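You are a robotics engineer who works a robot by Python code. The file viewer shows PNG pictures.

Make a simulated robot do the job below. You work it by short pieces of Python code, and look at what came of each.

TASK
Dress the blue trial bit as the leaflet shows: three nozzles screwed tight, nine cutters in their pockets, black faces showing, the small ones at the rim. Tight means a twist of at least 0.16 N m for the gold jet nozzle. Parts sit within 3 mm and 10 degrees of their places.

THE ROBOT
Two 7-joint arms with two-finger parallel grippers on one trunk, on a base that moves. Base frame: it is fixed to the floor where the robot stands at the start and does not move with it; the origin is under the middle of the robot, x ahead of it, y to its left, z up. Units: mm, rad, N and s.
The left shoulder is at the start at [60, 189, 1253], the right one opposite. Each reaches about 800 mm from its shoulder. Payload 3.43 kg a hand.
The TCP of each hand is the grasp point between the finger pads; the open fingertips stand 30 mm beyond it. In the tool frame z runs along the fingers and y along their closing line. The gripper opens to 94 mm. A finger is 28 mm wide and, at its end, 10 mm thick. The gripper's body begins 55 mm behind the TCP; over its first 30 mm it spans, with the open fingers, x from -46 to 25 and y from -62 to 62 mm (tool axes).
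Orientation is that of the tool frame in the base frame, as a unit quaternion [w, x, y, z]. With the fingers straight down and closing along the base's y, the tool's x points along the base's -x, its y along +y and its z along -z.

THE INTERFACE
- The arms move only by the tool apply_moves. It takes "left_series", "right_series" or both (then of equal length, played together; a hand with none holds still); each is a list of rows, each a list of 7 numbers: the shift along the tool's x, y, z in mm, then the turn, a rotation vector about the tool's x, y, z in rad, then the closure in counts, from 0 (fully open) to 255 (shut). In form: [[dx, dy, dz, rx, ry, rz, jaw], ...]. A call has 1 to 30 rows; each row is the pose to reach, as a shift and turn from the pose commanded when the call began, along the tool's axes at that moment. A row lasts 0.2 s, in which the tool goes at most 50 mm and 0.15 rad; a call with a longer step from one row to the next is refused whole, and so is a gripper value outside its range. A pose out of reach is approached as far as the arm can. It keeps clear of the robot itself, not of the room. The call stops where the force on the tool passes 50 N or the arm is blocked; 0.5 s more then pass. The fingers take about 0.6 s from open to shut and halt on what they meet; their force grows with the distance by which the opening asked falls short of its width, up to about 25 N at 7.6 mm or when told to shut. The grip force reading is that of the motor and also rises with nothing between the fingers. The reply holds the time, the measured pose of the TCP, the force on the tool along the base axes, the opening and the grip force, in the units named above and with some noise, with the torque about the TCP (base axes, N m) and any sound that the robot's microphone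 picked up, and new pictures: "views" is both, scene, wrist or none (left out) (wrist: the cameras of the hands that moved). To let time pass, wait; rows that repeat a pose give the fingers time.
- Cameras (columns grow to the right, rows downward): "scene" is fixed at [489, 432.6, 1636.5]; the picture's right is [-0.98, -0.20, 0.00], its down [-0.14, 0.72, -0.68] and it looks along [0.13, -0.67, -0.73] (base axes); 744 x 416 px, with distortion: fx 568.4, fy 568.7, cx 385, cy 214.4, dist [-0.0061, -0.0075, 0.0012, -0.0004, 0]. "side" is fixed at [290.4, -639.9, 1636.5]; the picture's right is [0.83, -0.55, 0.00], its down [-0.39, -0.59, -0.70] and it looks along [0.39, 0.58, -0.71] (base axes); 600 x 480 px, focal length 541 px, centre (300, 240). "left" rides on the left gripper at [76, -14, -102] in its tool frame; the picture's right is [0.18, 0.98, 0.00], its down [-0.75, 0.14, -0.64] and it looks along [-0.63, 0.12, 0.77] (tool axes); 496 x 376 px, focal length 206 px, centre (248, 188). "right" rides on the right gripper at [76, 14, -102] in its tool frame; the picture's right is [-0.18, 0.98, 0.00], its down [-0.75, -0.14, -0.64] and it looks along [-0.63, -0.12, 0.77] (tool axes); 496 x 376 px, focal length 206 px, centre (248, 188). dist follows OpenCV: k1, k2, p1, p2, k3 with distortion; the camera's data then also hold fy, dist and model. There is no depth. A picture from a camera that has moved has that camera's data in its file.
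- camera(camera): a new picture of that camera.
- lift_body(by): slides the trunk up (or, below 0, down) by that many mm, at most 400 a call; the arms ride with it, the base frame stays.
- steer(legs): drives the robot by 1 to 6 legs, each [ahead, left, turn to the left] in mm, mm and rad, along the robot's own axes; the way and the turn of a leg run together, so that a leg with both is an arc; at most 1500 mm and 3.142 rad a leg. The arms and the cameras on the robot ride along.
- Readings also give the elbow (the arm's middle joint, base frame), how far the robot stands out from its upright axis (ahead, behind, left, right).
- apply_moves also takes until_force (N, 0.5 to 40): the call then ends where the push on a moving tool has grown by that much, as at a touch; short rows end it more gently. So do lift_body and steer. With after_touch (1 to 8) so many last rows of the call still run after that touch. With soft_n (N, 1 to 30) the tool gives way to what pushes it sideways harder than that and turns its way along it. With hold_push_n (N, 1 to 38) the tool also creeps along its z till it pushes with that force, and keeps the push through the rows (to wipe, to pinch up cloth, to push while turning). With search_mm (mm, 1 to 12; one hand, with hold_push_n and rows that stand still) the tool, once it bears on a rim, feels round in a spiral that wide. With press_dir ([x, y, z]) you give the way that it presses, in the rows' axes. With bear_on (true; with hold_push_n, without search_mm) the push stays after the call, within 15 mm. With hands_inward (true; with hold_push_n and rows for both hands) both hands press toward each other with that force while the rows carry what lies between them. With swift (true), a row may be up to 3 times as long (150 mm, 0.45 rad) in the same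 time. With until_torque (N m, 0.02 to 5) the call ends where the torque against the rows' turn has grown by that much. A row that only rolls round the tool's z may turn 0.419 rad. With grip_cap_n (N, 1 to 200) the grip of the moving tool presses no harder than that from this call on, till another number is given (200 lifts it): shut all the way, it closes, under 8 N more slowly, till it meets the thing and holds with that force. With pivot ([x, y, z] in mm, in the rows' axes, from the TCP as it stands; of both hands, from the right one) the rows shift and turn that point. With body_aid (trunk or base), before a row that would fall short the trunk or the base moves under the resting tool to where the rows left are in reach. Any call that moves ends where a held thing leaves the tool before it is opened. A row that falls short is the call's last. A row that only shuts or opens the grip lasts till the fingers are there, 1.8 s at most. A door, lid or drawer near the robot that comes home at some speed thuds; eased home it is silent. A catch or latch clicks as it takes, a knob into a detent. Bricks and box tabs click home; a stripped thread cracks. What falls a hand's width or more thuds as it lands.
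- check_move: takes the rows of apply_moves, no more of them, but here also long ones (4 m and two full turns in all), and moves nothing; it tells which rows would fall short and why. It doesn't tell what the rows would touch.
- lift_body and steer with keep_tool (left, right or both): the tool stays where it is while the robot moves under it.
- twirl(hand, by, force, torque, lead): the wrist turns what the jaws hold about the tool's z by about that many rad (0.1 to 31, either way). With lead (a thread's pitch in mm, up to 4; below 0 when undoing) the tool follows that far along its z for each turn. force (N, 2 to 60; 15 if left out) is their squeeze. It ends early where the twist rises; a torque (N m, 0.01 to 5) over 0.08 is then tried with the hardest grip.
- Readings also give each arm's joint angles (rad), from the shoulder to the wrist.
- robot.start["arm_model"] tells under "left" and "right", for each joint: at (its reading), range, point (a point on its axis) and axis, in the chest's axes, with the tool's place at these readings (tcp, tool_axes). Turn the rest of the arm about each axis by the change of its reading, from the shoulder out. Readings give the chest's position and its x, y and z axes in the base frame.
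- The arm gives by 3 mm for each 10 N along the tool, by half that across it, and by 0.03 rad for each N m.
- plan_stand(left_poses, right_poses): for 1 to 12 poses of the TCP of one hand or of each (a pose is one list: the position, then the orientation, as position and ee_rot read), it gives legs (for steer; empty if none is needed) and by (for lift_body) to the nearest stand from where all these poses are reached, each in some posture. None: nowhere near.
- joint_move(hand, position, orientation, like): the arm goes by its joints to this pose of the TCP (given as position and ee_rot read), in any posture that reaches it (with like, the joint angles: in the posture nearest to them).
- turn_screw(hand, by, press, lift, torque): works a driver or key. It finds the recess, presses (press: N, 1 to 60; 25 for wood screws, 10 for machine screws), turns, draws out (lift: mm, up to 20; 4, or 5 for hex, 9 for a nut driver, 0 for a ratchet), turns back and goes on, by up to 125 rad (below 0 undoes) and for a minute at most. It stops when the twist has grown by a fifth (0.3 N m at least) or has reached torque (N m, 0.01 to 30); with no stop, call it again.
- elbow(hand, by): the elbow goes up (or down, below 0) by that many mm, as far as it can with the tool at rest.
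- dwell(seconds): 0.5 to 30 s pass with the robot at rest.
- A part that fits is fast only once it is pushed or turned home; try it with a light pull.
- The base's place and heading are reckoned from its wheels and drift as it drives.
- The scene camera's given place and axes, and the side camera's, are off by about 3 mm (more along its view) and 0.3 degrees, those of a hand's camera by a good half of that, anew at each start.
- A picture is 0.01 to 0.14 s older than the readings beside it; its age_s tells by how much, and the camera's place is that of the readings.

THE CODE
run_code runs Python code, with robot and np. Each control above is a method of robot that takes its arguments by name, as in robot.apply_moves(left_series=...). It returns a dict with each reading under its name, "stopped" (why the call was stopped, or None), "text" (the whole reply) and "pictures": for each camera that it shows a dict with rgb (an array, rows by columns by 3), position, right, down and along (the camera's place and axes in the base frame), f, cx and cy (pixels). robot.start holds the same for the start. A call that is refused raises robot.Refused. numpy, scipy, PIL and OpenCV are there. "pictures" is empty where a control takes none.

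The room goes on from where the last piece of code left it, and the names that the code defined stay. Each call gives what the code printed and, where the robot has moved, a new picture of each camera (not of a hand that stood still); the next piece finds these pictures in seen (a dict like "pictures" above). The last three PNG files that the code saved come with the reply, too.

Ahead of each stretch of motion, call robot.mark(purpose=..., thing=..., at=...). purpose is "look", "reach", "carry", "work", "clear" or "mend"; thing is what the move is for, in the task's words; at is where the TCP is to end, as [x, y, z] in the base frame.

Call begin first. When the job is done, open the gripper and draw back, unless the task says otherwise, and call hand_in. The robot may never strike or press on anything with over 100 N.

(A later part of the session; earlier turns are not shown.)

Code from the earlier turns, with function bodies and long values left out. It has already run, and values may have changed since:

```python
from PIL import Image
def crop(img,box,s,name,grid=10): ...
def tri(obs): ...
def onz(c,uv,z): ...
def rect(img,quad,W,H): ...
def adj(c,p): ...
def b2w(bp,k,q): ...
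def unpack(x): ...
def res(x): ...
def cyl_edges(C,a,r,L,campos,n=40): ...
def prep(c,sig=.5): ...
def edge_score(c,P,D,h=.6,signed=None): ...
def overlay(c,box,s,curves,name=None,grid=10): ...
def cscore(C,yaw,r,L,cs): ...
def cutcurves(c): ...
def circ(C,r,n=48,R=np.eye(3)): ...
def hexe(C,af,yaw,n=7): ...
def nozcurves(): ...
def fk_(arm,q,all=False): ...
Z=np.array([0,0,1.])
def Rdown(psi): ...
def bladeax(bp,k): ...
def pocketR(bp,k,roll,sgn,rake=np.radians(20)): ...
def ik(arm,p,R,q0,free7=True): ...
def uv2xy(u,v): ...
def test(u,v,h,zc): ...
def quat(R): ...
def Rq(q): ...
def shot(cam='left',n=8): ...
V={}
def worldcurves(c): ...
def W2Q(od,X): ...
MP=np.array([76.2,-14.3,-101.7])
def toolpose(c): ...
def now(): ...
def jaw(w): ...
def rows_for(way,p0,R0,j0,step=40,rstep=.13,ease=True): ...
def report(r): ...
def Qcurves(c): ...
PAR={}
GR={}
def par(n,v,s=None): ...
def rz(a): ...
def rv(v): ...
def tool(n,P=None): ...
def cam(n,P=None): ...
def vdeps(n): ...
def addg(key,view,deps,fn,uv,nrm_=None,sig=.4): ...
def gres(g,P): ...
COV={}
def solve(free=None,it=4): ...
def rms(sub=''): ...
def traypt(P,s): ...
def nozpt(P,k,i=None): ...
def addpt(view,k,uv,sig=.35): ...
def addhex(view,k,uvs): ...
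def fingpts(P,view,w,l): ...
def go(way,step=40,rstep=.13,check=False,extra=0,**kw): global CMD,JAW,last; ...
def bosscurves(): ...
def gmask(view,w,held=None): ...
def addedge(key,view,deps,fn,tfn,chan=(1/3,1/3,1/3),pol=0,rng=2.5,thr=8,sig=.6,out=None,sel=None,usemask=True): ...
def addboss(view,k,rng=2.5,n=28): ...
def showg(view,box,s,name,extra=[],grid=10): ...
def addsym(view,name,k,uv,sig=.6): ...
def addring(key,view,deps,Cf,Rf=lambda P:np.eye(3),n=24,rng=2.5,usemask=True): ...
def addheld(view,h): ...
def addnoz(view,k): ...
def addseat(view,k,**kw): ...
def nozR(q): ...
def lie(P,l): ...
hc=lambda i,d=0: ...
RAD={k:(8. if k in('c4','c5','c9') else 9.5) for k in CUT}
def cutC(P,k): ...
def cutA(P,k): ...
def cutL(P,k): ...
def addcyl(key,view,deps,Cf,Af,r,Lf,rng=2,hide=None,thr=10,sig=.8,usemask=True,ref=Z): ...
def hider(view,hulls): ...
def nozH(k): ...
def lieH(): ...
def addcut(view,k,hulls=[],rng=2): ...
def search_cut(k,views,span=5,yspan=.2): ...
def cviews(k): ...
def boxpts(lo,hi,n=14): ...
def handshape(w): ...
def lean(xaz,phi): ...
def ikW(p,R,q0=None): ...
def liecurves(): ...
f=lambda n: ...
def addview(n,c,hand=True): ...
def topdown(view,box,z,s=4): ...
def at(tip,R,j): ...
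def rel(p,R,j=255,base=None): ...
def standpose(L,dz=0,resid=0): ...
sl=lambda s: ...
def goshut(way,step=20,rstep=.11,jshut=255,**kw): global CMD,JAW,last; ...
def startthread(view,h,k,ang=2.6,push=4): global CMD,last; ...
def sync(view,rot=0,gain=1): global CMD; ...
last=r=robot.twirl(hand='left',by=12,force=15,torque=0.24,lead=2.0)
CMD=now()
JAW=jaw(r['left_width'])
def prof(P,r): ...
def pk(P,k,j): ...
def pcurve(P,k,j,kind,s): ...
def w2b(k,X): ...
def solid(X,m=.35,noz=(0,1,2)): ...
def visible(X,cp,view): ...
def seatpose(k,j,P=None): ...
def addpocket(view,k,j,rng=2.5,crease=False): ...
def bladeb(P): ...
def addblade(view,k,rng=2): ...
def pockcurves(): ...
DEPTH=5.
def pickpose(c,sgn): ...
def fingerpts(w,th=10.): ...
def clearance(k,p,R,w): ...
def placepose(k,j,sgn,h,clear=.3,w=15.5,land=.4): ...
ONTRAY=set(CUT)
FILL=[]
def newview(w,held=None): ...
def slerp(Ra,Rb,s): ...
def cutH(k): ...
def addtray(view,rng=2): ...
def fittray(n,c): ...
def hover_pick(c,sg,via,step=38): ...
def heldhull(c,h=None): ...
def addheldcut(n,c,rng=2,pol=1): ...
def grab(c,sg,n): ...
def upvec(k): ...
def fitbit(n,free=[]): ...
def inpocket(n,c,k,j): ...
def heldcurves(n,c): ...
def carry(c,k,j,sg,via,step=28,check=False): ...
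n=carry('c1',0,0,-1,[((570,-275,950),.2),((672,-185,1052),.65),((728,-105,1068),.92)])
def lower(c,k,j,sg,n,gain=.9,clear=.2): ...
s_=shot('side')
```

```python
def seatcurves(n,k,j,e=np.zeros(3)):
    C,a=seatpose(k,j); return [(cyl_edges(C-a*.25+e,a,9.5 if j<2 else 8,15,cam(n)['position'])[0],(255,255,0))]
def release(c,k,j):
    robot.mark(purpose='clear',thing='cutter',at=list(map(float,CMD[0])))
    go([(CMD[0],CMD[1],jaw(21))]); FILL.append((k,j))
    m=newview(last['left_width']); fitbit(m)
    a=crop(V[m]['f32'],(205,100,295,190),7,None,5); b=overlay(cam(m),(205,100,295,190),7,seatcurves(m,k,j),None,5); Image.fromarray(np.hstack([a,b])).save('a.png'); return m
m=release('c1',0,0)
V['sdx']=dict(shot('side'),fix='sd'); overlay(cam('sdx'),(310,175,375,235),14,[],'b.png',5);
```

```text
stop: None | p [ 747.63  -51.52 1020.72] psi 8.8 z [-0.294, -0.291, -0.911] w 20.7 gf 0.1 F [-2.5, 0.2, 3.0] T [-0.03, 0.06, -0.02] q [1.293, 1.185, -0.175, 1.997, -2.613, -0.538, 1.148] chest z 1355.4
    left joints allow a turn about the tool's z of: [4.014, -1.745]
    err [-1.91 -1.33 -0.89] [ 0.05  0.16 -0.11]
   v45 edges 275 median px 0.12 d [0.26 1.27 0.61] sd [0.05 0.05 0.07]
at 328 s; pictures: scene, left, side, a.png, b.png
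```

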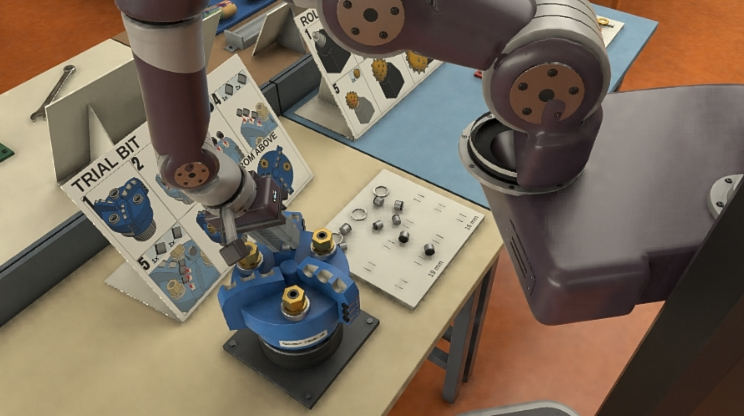

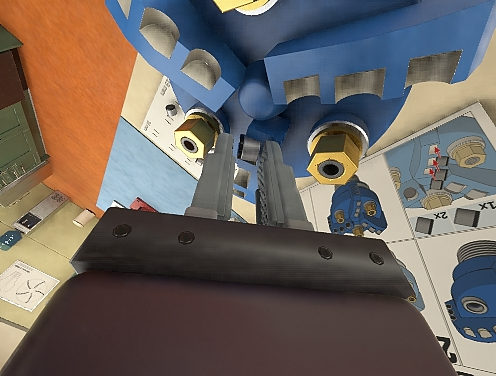

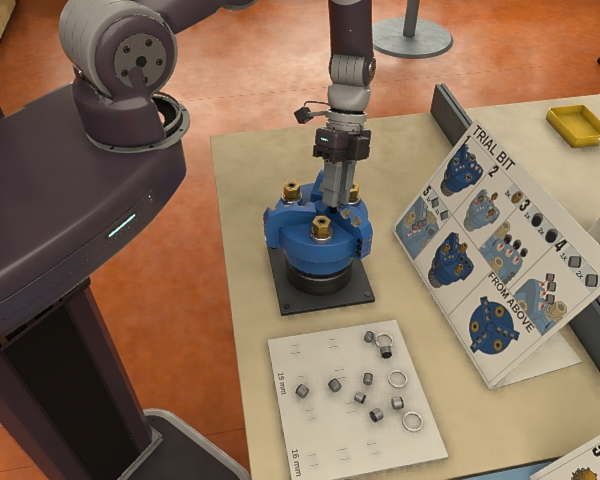

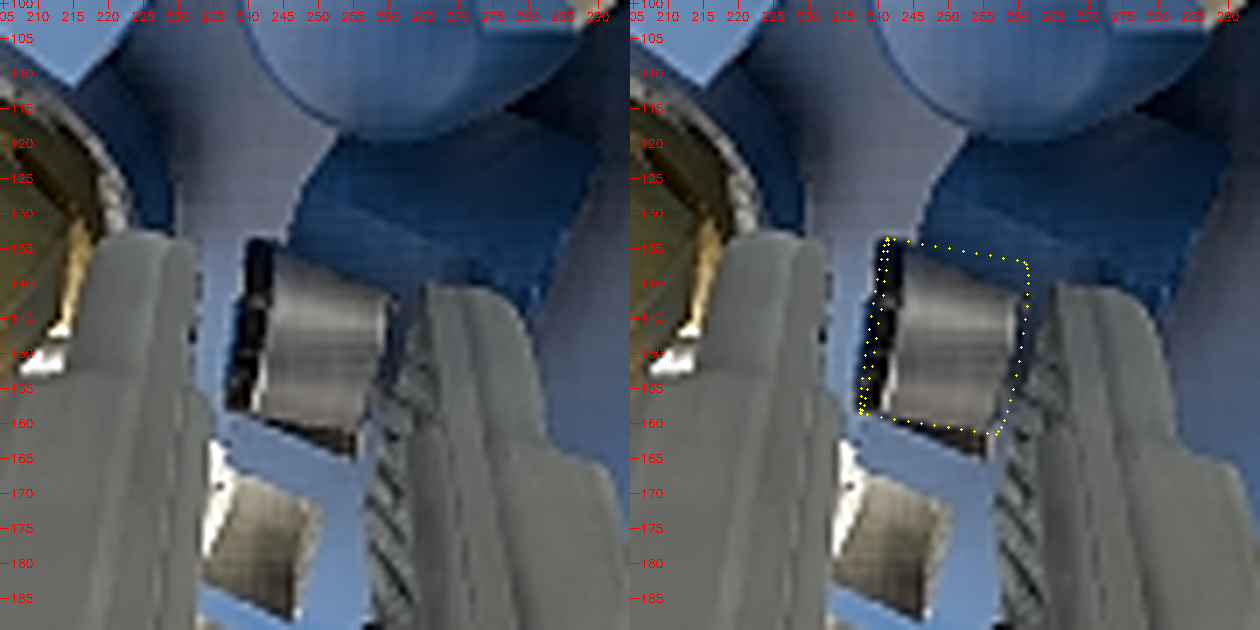

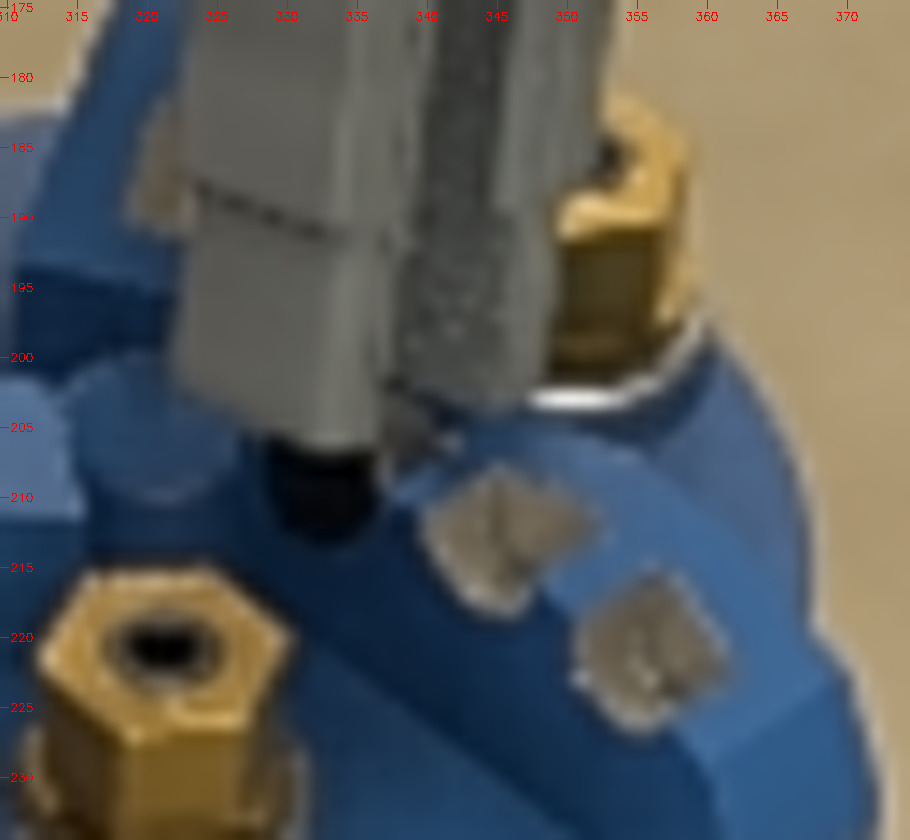

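```python
def fetch(c,sg,kprev,via,step=38):
    p,R=pickpose(c,sg); p0,R0=CMD
    way=[(p0+upvec(kprev)*24,R0,JAW)]+[(np.array(q_,float),slerp(R0,R,s),jaw(26)) for q_,s in via]+[(p+[0,0,62],R,jaw(26)),(p+[0,0,24],R,jaw(26))]
    t=robot.check_move(left_series=rows_for(way,p0,R0,JAW,step,.13))['text']; print(t)
    if 'every row' not in t: return
    robot.mark(purpose='reach',thing='cutter',at=list(map(float,p)))
    r=go(way,step=step,extra=1); n=newview(26); fittray(n,c); rms(n+'.'+c); showg(n,(60,0,440,235),2,'b.png',grid=20)
    e=tool(n)[0]-CMD[0]
    if r['stopped'] or np.linalg.norm(e)>6: print('CHECK',e); return
    return grab(c,sg,n)
sync(m); m=fetch('c6',-1,0,[((735,-110,1058),.15),((700,-215,1030),.6),((645,-325,930),.95)])
```

```text
sync [-1.64 -0.06 -0.28] [-0.11  0.1  -0.06]
left hand would fall short: row 11, 12, 13 (row 11: joint 5 at its end (1 is at the shoulder); short by 4.0 mm and 0.0 rad; another posture of the arm reaches the last pose; with body_aid the robot looks for a place from which the rows are in reach)
at 328 s; pictures: scene, side
```

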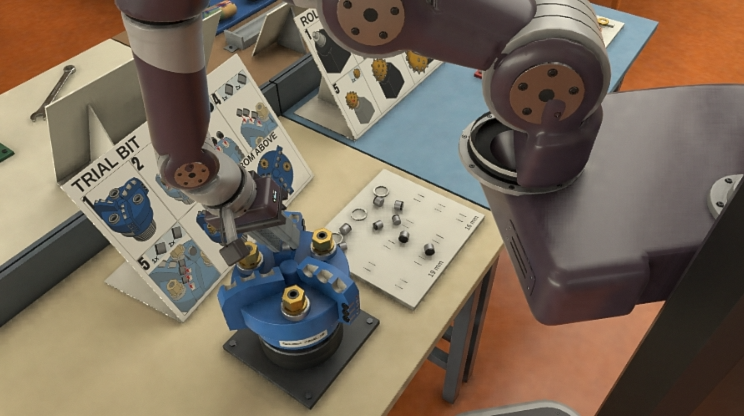

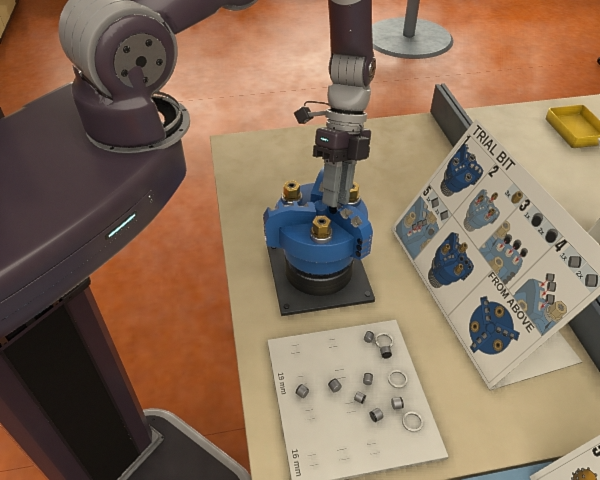

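```python
def fetchway(c,sg,kprev,via):
    p,R=pickpose(c,sg); p0,R0=CMD
    return [(p0+upvec(kprev)*24,R0,JAW)]+[(np.array(q_,float),slerp(R0,R,s),jaw(26)) for q_,s in via]+[(p+[0,0,62],R,jaw(26)),(p+[0,0,24],R,jaw(26))]
def chk(way,step=38,rstep=.13): return robot.check_move(left_series=rows_for(way,CMD[0],CMD[1],JAW,step,rstep))['text']
for via in([((735,-110,1058),.5),((690,-200,1030),1),((645,-310,930),1)],[((715,-100,1058),.4),((650,-175,1030),.9),((625,-280,930),1)],[((700,-95,1058),.6),((630,-165,1030),1),((610,-260,930),1)],[((735,-110,1058),.1),((660,-195,1030),.3),((600,-290,930),.7)]):
    p,R=pickpose('c6',-1); print(via,chk(fetchway('c6',-1,0,via)+[(p,R,JAW)]))
```

```text
[((735, -110, 1058), 0.5), ((690, -200, 1030), 1), ((645, -310, 930), 1)] every row is in reach
[((715, -100, 1058), 0.4), ((650, -175, 1030), 0.9), ((625, -280, 930), 1)] every row is in reach
[((700, -95, 1058), 0.6), ((630, -165, 1030), 1), ((610, -260, 930), 1)] every row is in reach
[((735, -110, 1058), 0.1), ((660, -195, 1030), 0.3), ((600, -290, 930), 0.7)] left hand would fall short: row 13, 14, 15 (row 13: joint 5 at its end (1 is at the shoulder); short by 8.0 mm and 0.017 rad; another posture of the arm reaches the last pose; with body_aid the robot looks for a place from which the rows are in reach)
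at 328 s; pictures: scene, side
```

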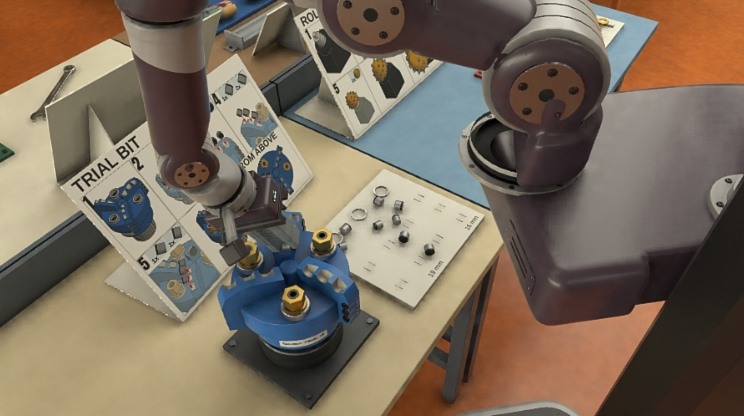

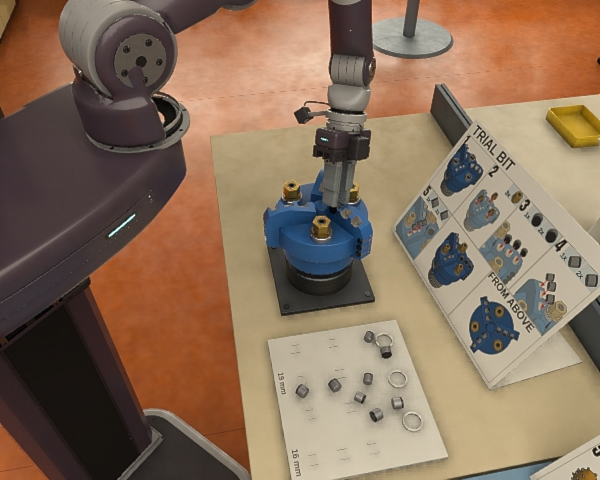

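```python
m=fetch('c6',-1,0,[((720,-103,1058),.5),((665,-190,1030),1),((632,-300,930),1)])
```

```text
every row is in reach
stop: None | p [ 630.95 -355.66  858.4 ] psi -2.6 z [0.003, -0.001, -1.0] w 26.7 gf 0.1 F [0.4, 0.1, 0.2] T [-0.02, 0.02, 0.0] q [0.15, 1.522, 0.054, 1.482, -0.009, 0.079, -0.574] chest z 1356.5
    left joints allow a turn about the tool's z of: [2.443, -3.665]
    err [ 0.66 -2.19 -0.76] [-0.05 -0.16  0.13]
   v46 d [-0.04  0.56 -1.21] sd [0.1  0.09 0.13] c6 [ 630.25 -353.46    3.1 ]
v46.c6:0.48
  sync [ 0.61 -1.64 -1.97] [-0.07 -0.09  0.11]
stop: None | p [ 630.82 -352.26  835.13] psi -2.7 z [-0.001, 0.003, -1.0] w 15.2 gf 25.3 F [-0.7, -0.5, 2.4] T [-0.04, 0.02, 0.01] q [0.15, 1.595, 0.049, 1.407, -0.005, 0.093, -0.578] chest z 1356.6
    left joints allow a turn about the tool's z of: [2.443, -3.665]
  from the tray [-0.3   0.02 34.86] sd [0.09 0.07 0.12]
  in hand [-0.4 -0.  34.9] width 15.2
at 334 s; pictures: scene, left, side, b.png, a.png
```

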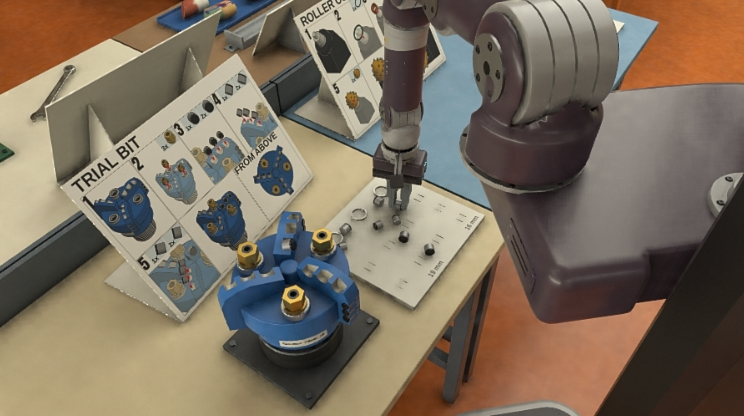

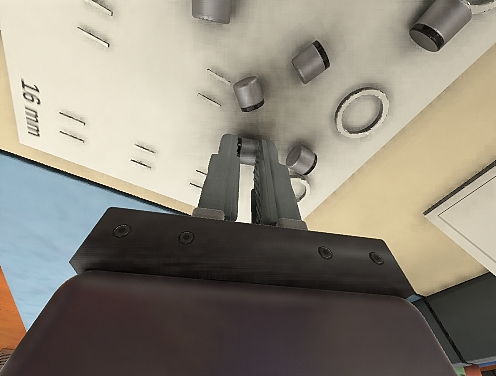

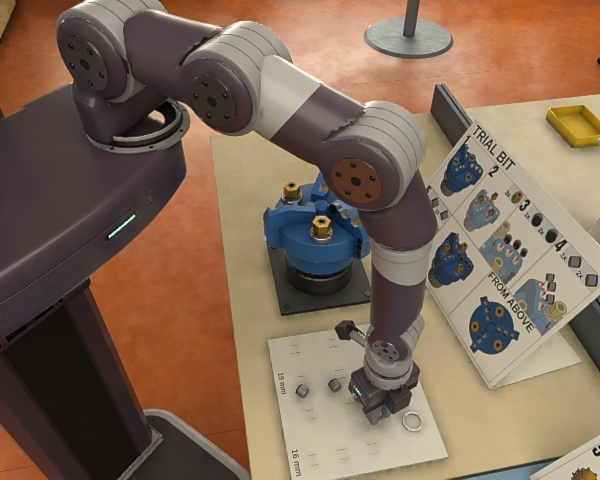

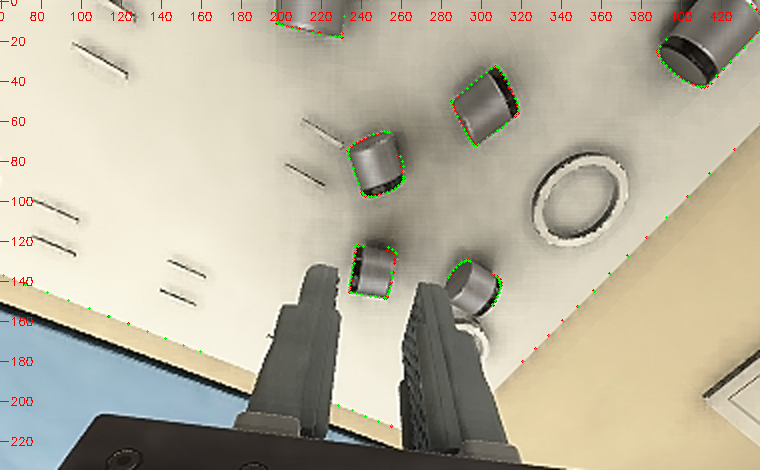

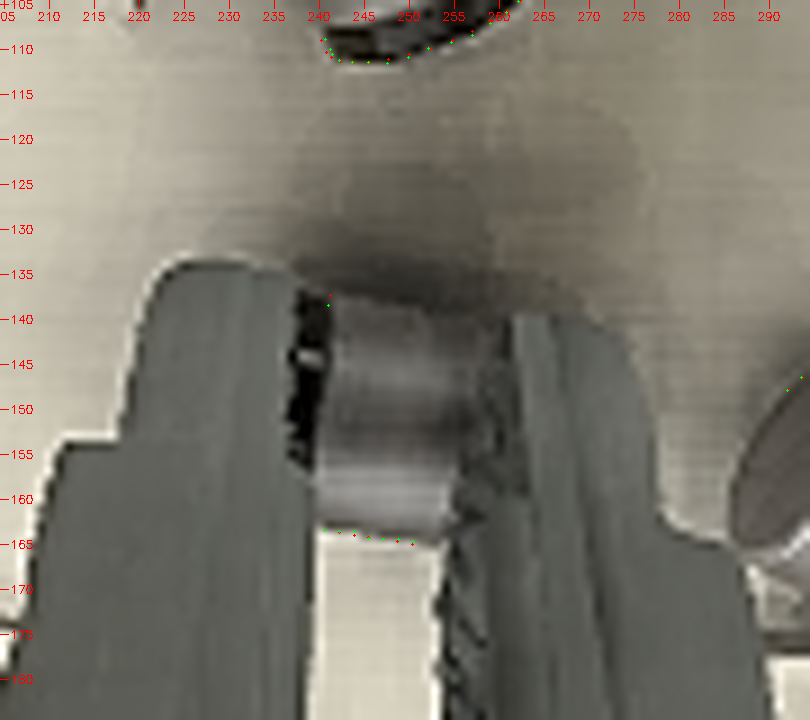

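```python
n=carry('c6',0,1,-1,[((655,-300,950),.15),((705,-200,1052),.6),((742,-125,1072),.92)])
```

```text
every row is in reach
stop: None | p [ 759.31  -84.67 1046.84] psi 8.7 z [-0.336, -0.08, -0.939] w 15.2 gf 25.0 F [1.0, 0.8, -1.3] T [-0.01, 0.0, 0.02] q [1.093, 0.827, 0.382, 1.637, 0.188, 0.635, -1.494] chest z 1356.3
    left joints allow a turn about the tool's z of: [1.396, -4.363]
    err [ 0.07 -0.81  2.11] [ 0.35  0.11 -0.27]
   v48 edges 166 median px 0.12 d [ 0.14  0.8  -0.23] sd [0.11 0.1  0.17]
  in hand [-0.4 -0.  34.9] -> [-0.35 -0.   34.9 ]
  cutter from its seat: radial -0.28, along axis 2.53, up 23.32; finger over blade 19.48; axis off 0.2 deg
at 338 s; pictures: scene, left, side, a.png
```

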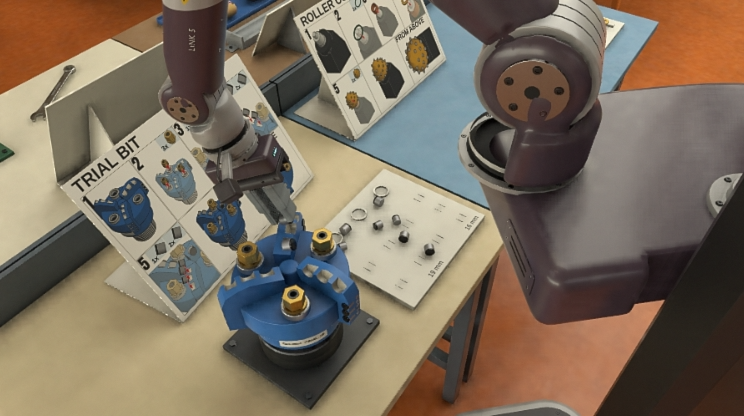

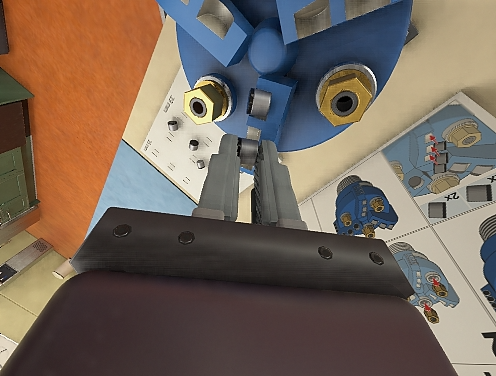

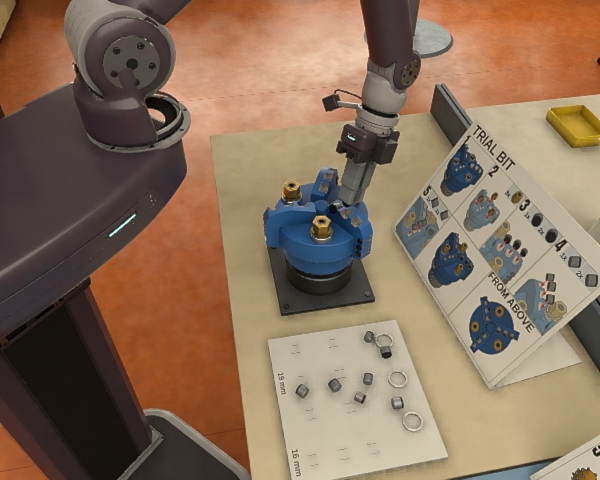

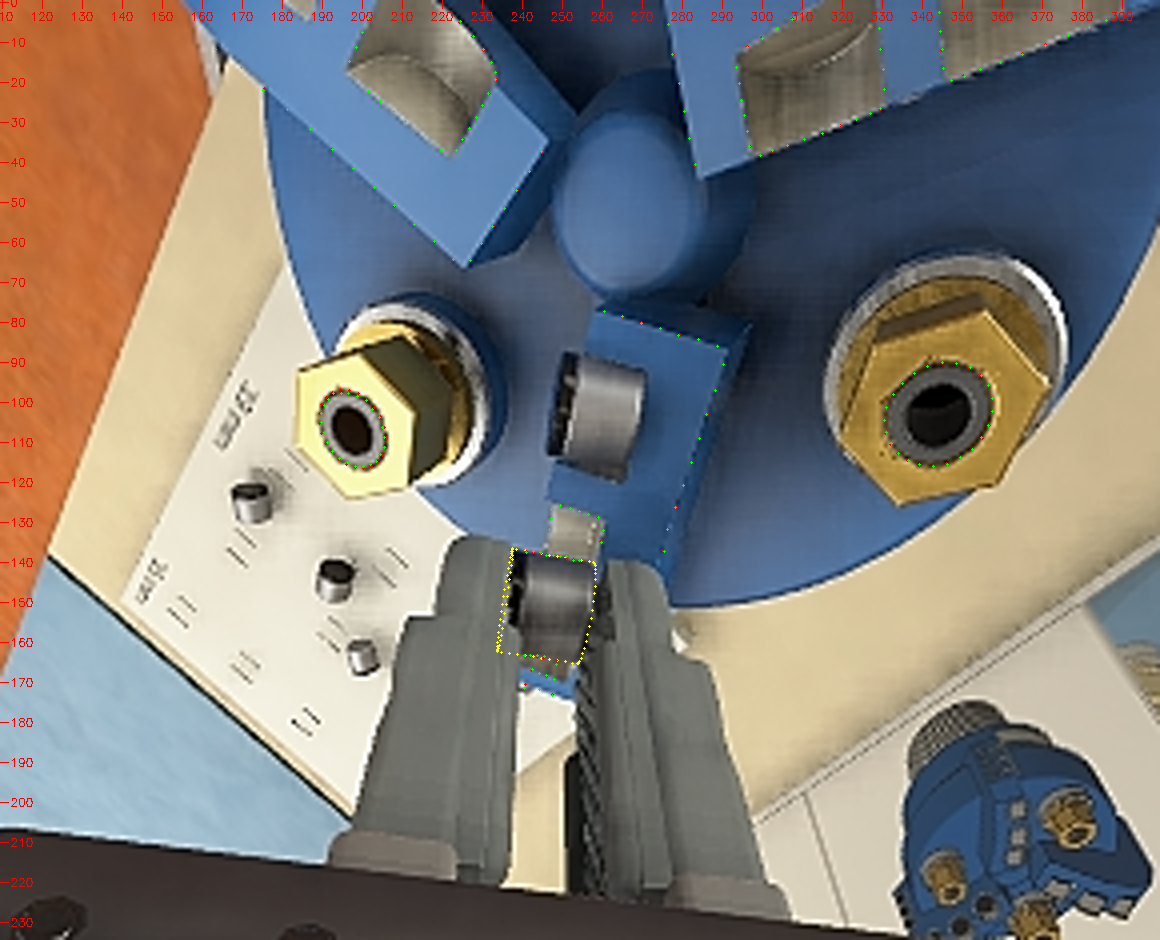

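```python
def setin(c,k,j,sg,n):
    m,e=lower(c,k,j,sg,n,clear=1.0); er,et=bladeax(PAR['bit'],k); a=seatpose(k,j)[1]
    if abs(e@er)<.9 and -.1<e@a<3.3 and e@upvec(k)<8.2 and last['left_width']>13: return release(c,k,j)
    print('NOT RELEASED'); return m
m=setin('c6',0,1,-1,n)
```

```text
sync [ 0.21 -0.01  1.88] [ 0.34  0.1  -0.33]
stop: None | p [ 753.57  -83.13 1030.32] psi 9.0 z [-0.332, -0.093, -0.939] w 15.2 gf 24.9 F [1.3, -2.0, 1.0] T [-0.06, 0.01, 0.02] q [1.1, 0.859, 0.405, 1.627, 0.22, 0.593, -1.527] chest z 1356.4
    left joints allow a turn about the tool's z of: [1.396, -4.538]
    err [-0.06  1.65  0.87] [-0.29 -0.06  0.27]
   v49 edges 162 median px 0.13 d [ 0.03 -0.35 -0.35] sd [0.09 0.07 0.14]
  cutter from its seat: radial -1.08, along axis 2.15, up 5.75; finger over blade 1.66; axis off 0.1 deg
NOT RELEASED
at 340 s; pictures: scene, left, side, a.png
```

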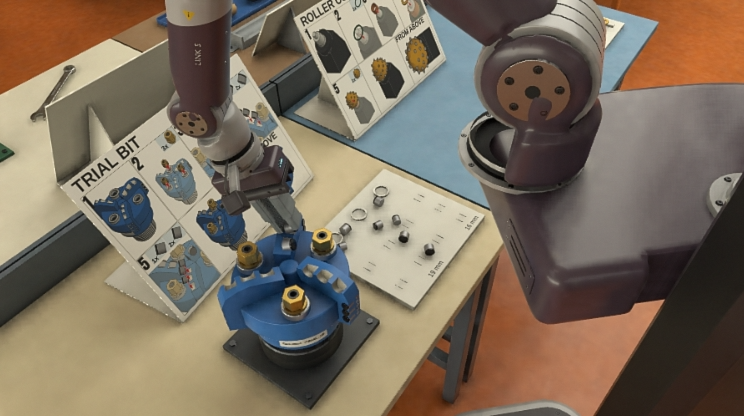

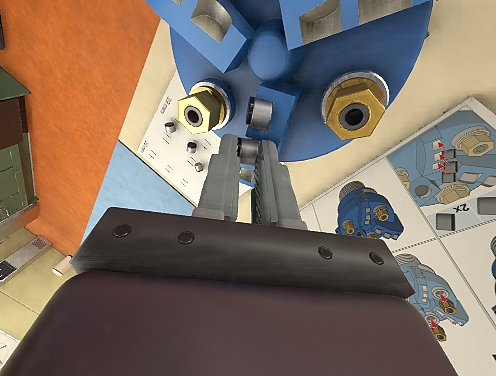

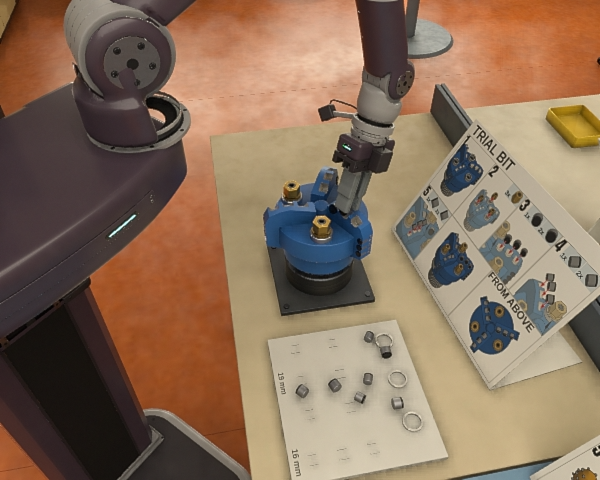

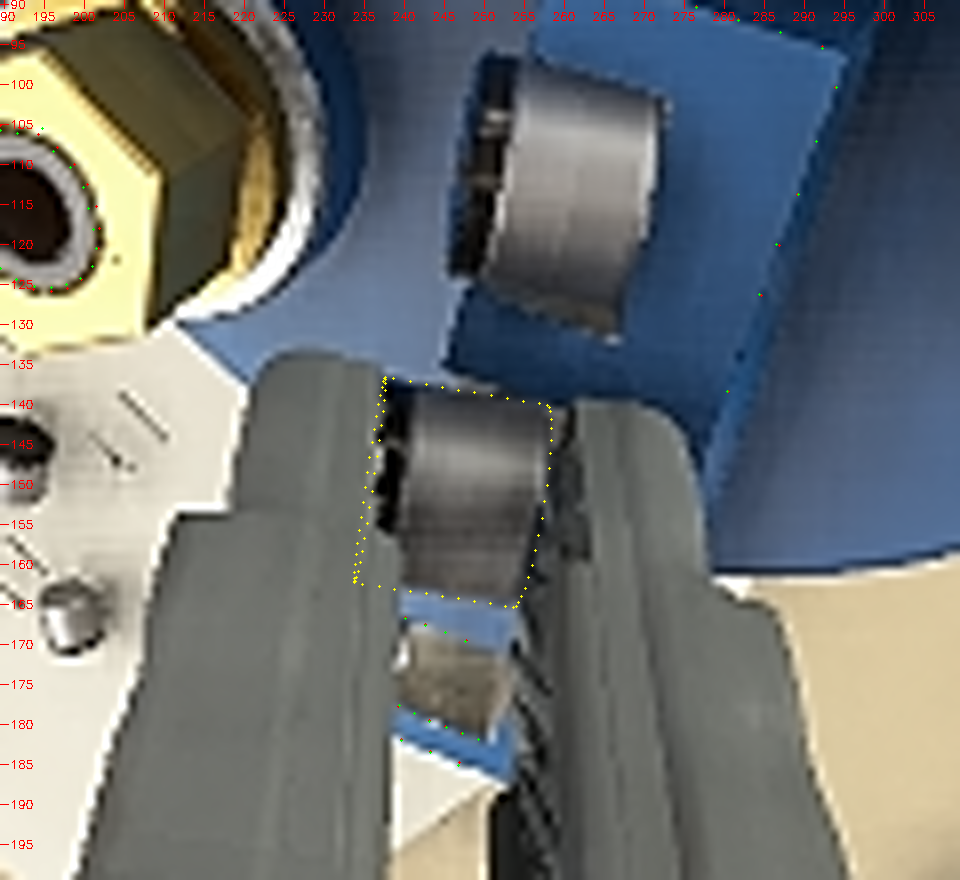

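```python
def release(c,k,j,d=np.zeros(3)):
    global last,CMD,JAW
    robot.mark(purpose='clear',thing='cutter',at=list(map(float,CMD[0]+d)))
    t=[float(x) for x in CMD[1].T@d]+[0,0,0]; rows=([t+[255]]*2 if np.any(d) else [])+[t+[round(jaw(21))]]
    last=r=robot.apply_moves(left_series=rows); report(r); CMD=(CMD[0]+d,CMD[1]); JAW=jaw(21); FILL.append((k,j))
    m=newview(last['left_width']); fitbit(m)
    a=crop(V[m]['f32'],(205,100,295,190),7,None,5); b=overlay(cam(m),(205,100,295,190),7,seatcurves(m,k,j),None,5); Image.fromarray(np.hstack([a,b])).save('a.png'); return m
def setin(c,k,j,sg,n):
    m,e=lower(c,k,j,sg,n,clear=1.0); er,et=bladeax(PAR['bit'],k); a=seatpose(k,j)[1]; u=upvec(k)
    if abs(e@er)<1.6 and -.4<e@a<4.2 and e@u<8.6 and last['left_width']>13:
        d=np.zeros(3); want=.36*(e@u)
        if abs(e@er)>.6: d-=er*(e@er)*.8
        if abs(e@a-want)>1: d-=a*(e@a-want)*.7
        print('  trim',d); return release(c,k,j,d)
    print('NOT RELEASED'); return m
m=release('c6',0,1,bladeax(PAR['bit'],0)[0]*.85-upvec(0)*.4)
```

```text
stop: None | p [ 751.19  -84.49 1029.79] psi 8.9 z [-0.338, -0.09, -0.937] w 20.2 gf 0.1 F [-2.7, -1.8, 5.3] T [-0.08, 0.06, -0.05] q [1.094, 0.86, 0.403, 1.625, 0.218, 0.599, -1.524] chest z 1356.1
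    left joints allow a turn about the tool's z of: [1.396, -4.538]
   v50 edges 163 median px 0.12 d [0.93 0.04 0.28] sd [0.09 0.07 0.13]
at 341 s; pictures: scene, left, side, a.png
```

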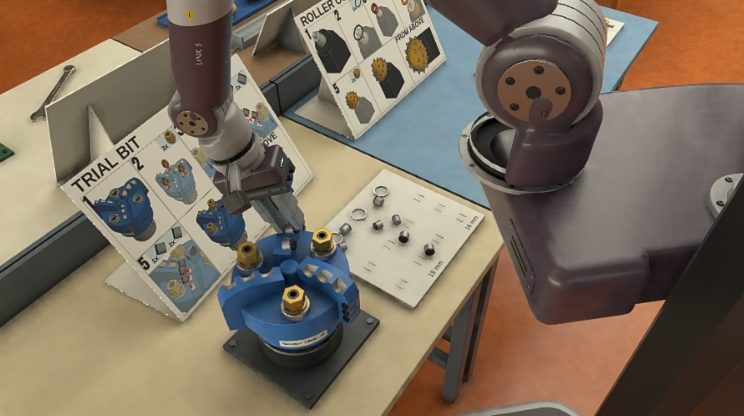

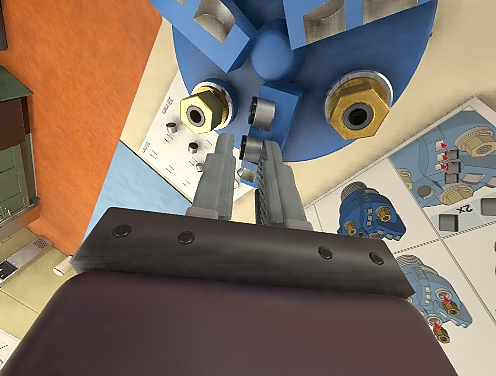

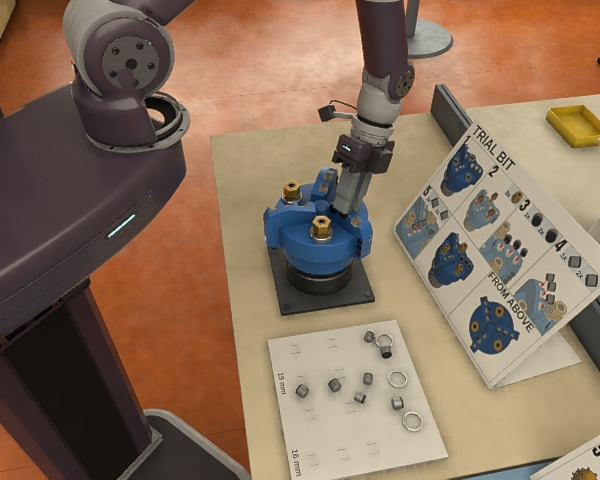

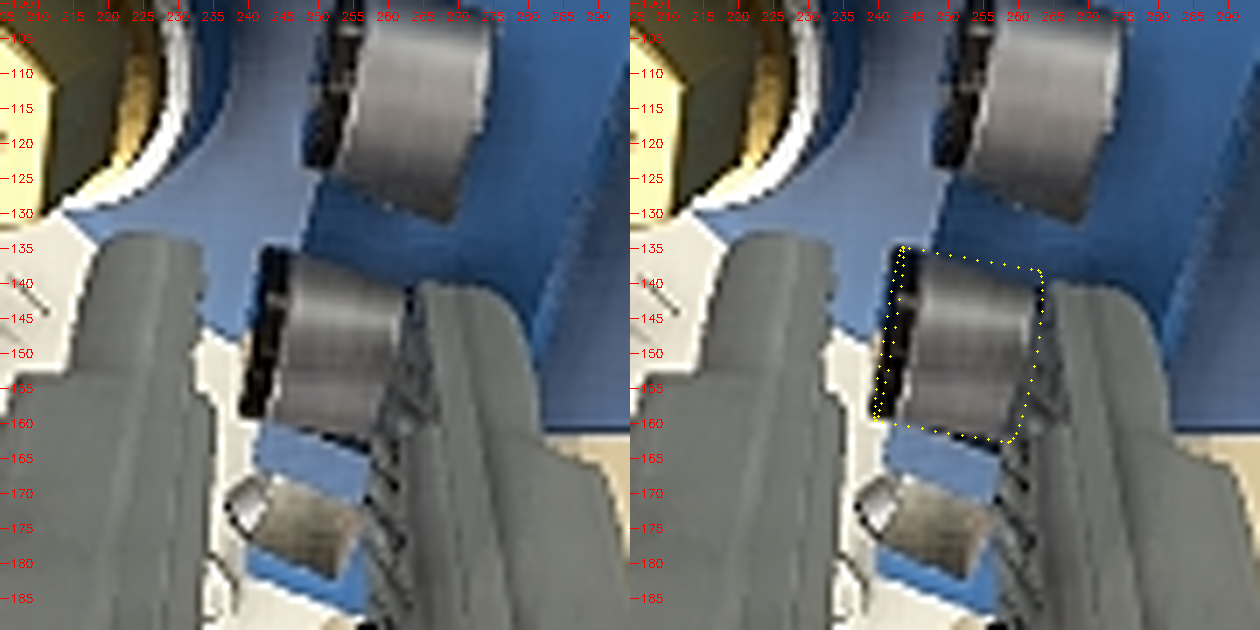

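```python
sync(m,0,.5); m=fetch('c4',-1,0,[((735,-125,1062),.2),((680,-200,1030),.55),((634,-290,930),.92)])
```

```text
sync [-1.51  1.19  1.  ] [-0.19  0.28  0.11]
every row is in reach
stop: None | p [ 626.01 -313.96  855.07] psi 116.3 z [-0.003, -0.001, -1.0] w 26.2 gf 0.0 F [-0.3, -0.2, -0.6] T [-0.04, -0.03, -0.01] q [0.202, 1.332, 0.428, 1.381, 1.751, 0.002, -0.309] chest z 1356.0
    left joints allow a turn about the tool's z of: [6.283, -4.363]
    err [-0.56 -0.42 -1.1 ] [-0.08  0.15 -0.09]
   v51 d [ 0.85 -0.87 -0.46] sd [0.12 0.11 0.11] c4 [ 626.59 -313.5    -1.11]
v51.c4:0.41
  sync [ 0.29 -1.29 -1.56] [-0.04  0.13 -0.07]
stop: None | p [ 628.13 -312.75  832.33] psi 116.9 z [0.004, -0.0, -1.0] w 14.9 gf 25.2 F [-0.4, -0.6, -0.7] T [-0.04, 0.01, -0.02] q [0.204, 1.408, 0.422, 1.306, 1.747, -0.002, -0.298] chest z 1356.0
    left joints allow a turn about the tool's z of: [6.283, -4.363]
  from the tray [ 1.39  0.75 33.21] sd [0.1  0.1  0.09]
  in hand [ 1.31 -0.   33.21] width 14.9
at 347 s; pictures: scene, left, side, b.png, a.png
```

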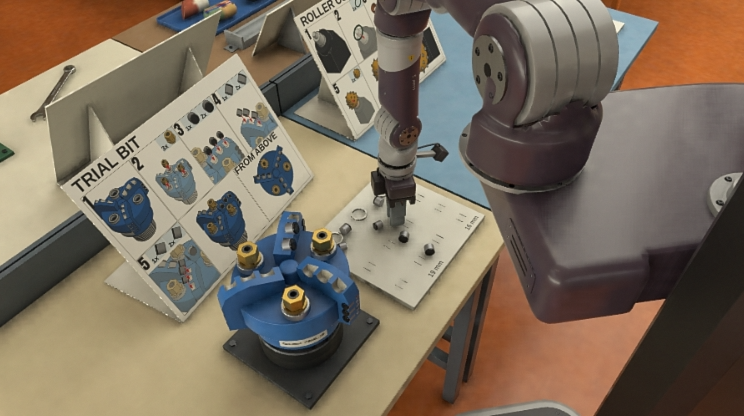

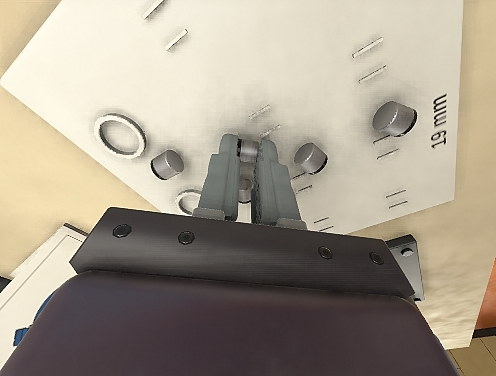

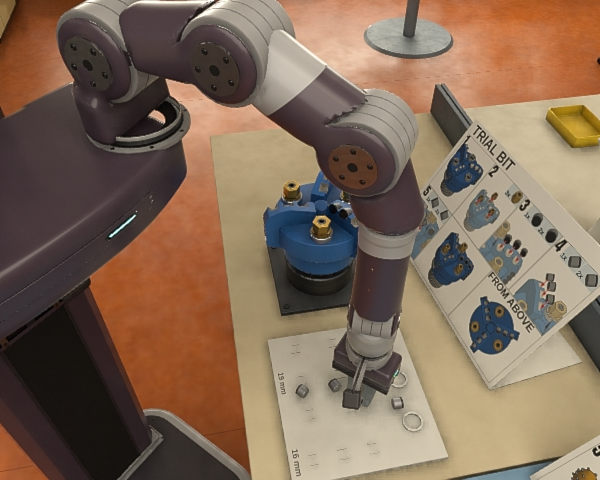

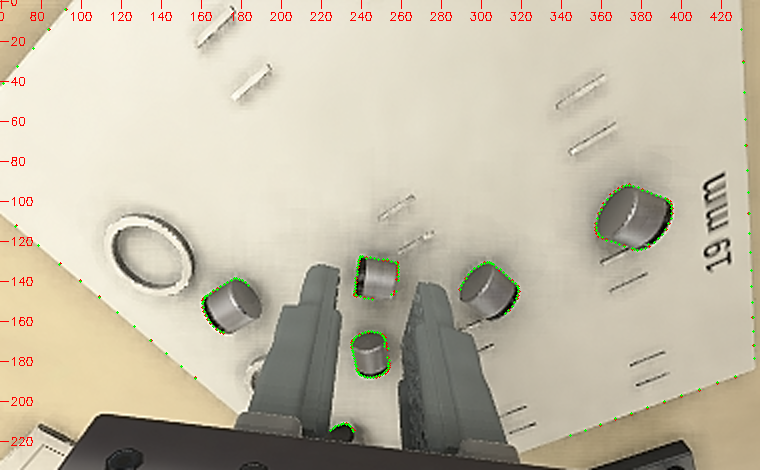

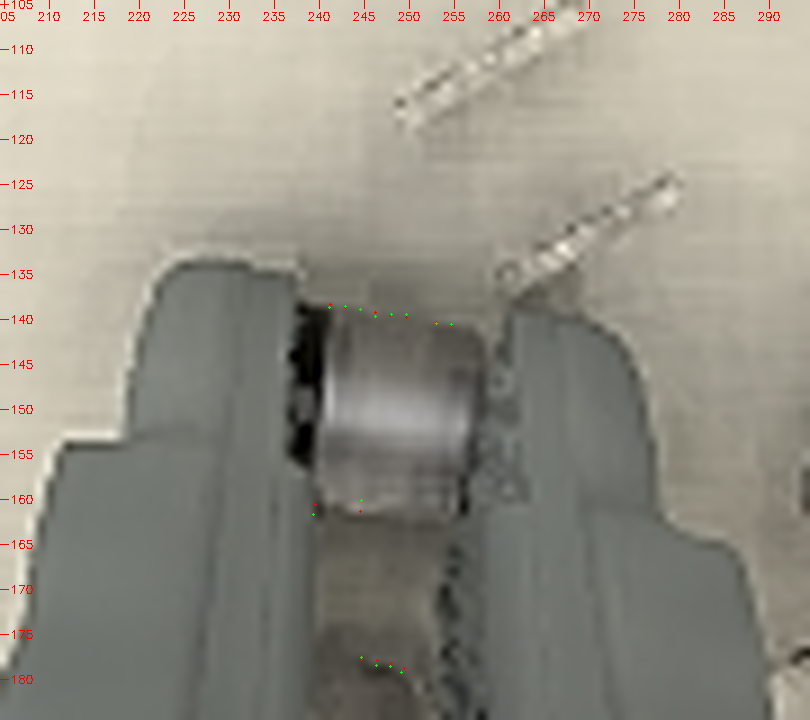

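```python
n=carry('c4',0,2,-1,[((660,-285,950),.3),((722,-205,1045),.7),((760,-148,1066),.94)])
```

```text
every row is in reach
stop: None | p [ 763.81 -119.35 1039.06] psi 8.9 z [-0.369, 0.27, -0.889] w 14.9 gf 24.9 F [1.5, -0.6, -0.7] T [0.01, -0.01, 0.0] q [0.838, 1.22, -0.204, 1.789, -0.18, 0.801, -0.97] chest z 1355.2
    left joints allow a turn about the tool's z of: [1.92, -3.84]
    err [-0.2   3.93  0.08] [-0.06 -0.13  0.09]
   v53 edges 115 median px 0.12 d [ 0.34 -1.24  0.06] sd [0.14 0.11 0.25]
  in hand [ 1.31 -0.   33.21] -> [ 1.35  0.   33.25]
  cutter from its seat: radial -2.62, along axis 1.94, up 22.91; finger over blade 16.94; axis off 0.2 deg
at 352 s; pictures: scene, left, side, a.png
```

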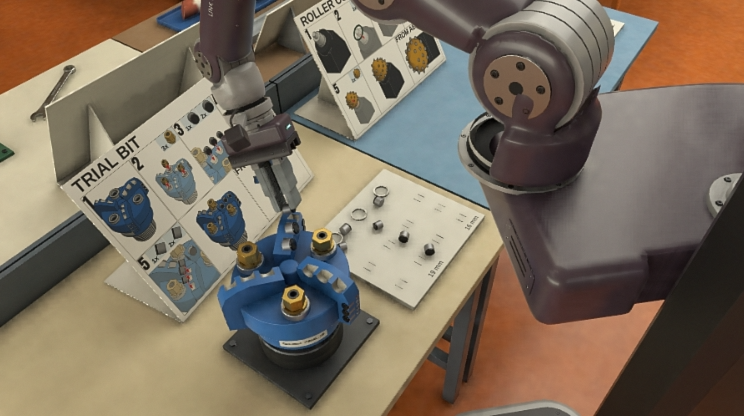

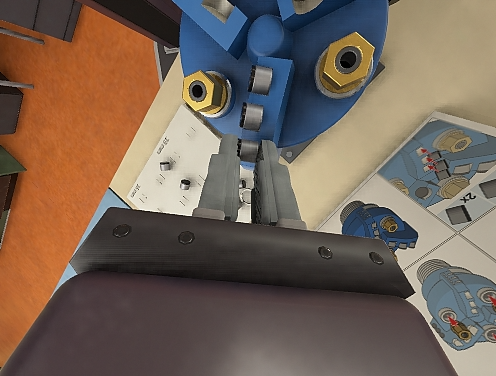

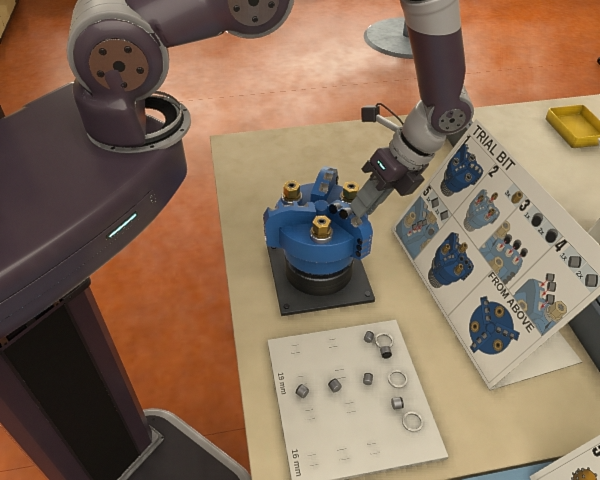

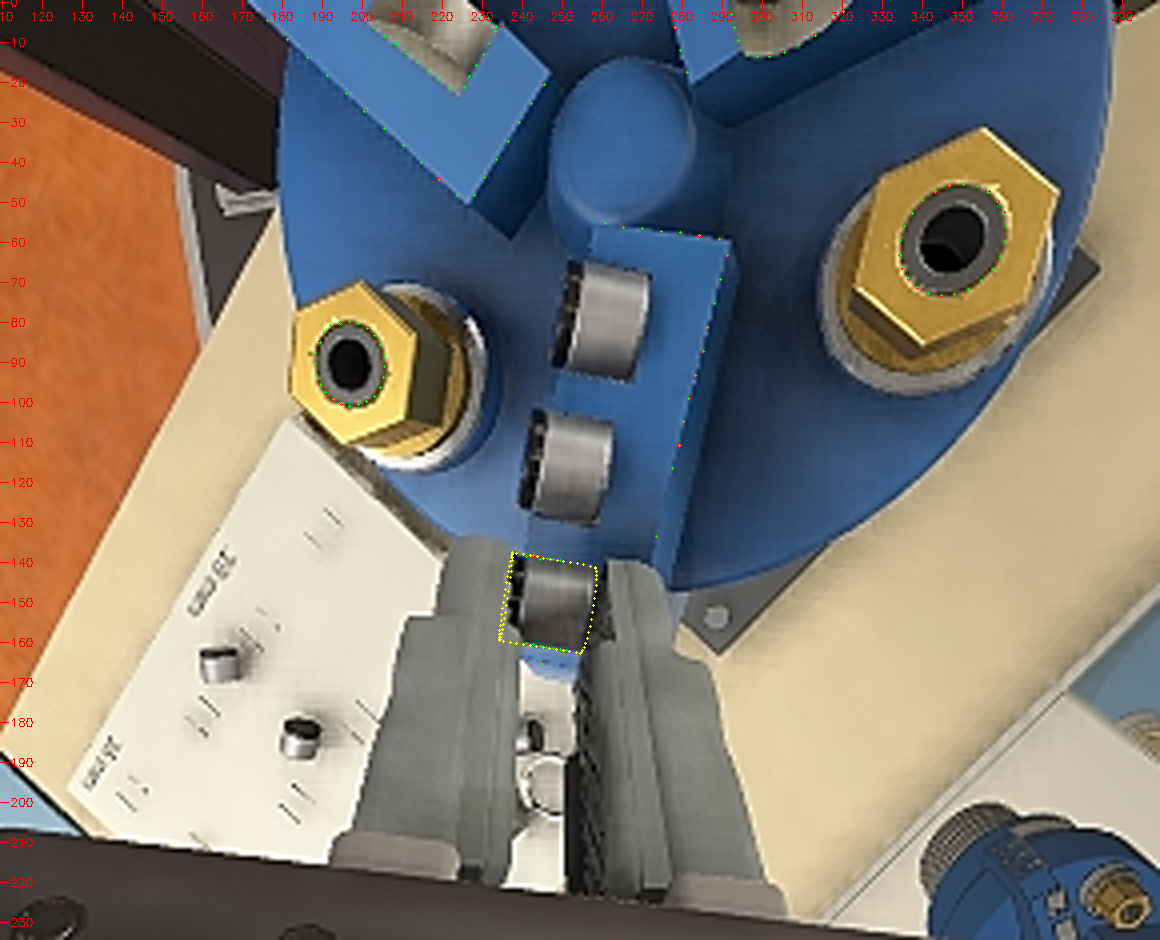

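```python
m=setin('c4',0,2,-1,n)
```

```text
sync [0.15 2.69 0.14] [-0.05 -0.14  0.14]
stop: None | p [ 759.01 -125.05 1022.96] psi 9.0 z [-0.369, 0.269, -0.89] w 14.9 gf 25.0 F [0.6, -0.7, -0.8] T [0.0, 0.01, 0.01] q [0.824, 1.251, -0.19, 1.775, -0.176, 0.771, -0.958] chest z 1355.2
    left joints allow a turn about the tool's z of: [1.92, -3.84]
    err [ 0.61 -0.85 -0.73] [-0.09 -0.19  0.22]
   v54 edges 91 median px 0.13 d [-0.69  0.05  0.88] sd [0.12 0.09 0.21]
  cutter from its seat: radial 0.86, along axis 2.73, up 6.34; finger over blade 1.47; axis off 0.2 deg
  trim [-0.11  0.68  0.  ]
stop: None | p [ 758.13 -124.22 1024.2 ] psi 9.0 z [-0.371, 0.269, -0.889] w 20.4 gf 0.0 F [-0.8, 0.3, 1.2] T [0.01, 0.0, 0.01] q [0.826, 1.25, -0.188, 1.777, -0.176, 0.771, -0.958] chest z 1355.2
    left joints allow a turn about the tool's z of: [1.92, -3.84]
   v55 edges 90 median px 0.13 d [ 0.29 -0.27  0.09] sd [0.12 0.09 0.21]
at 355 s; pictures: scene, left, side, a.png
```

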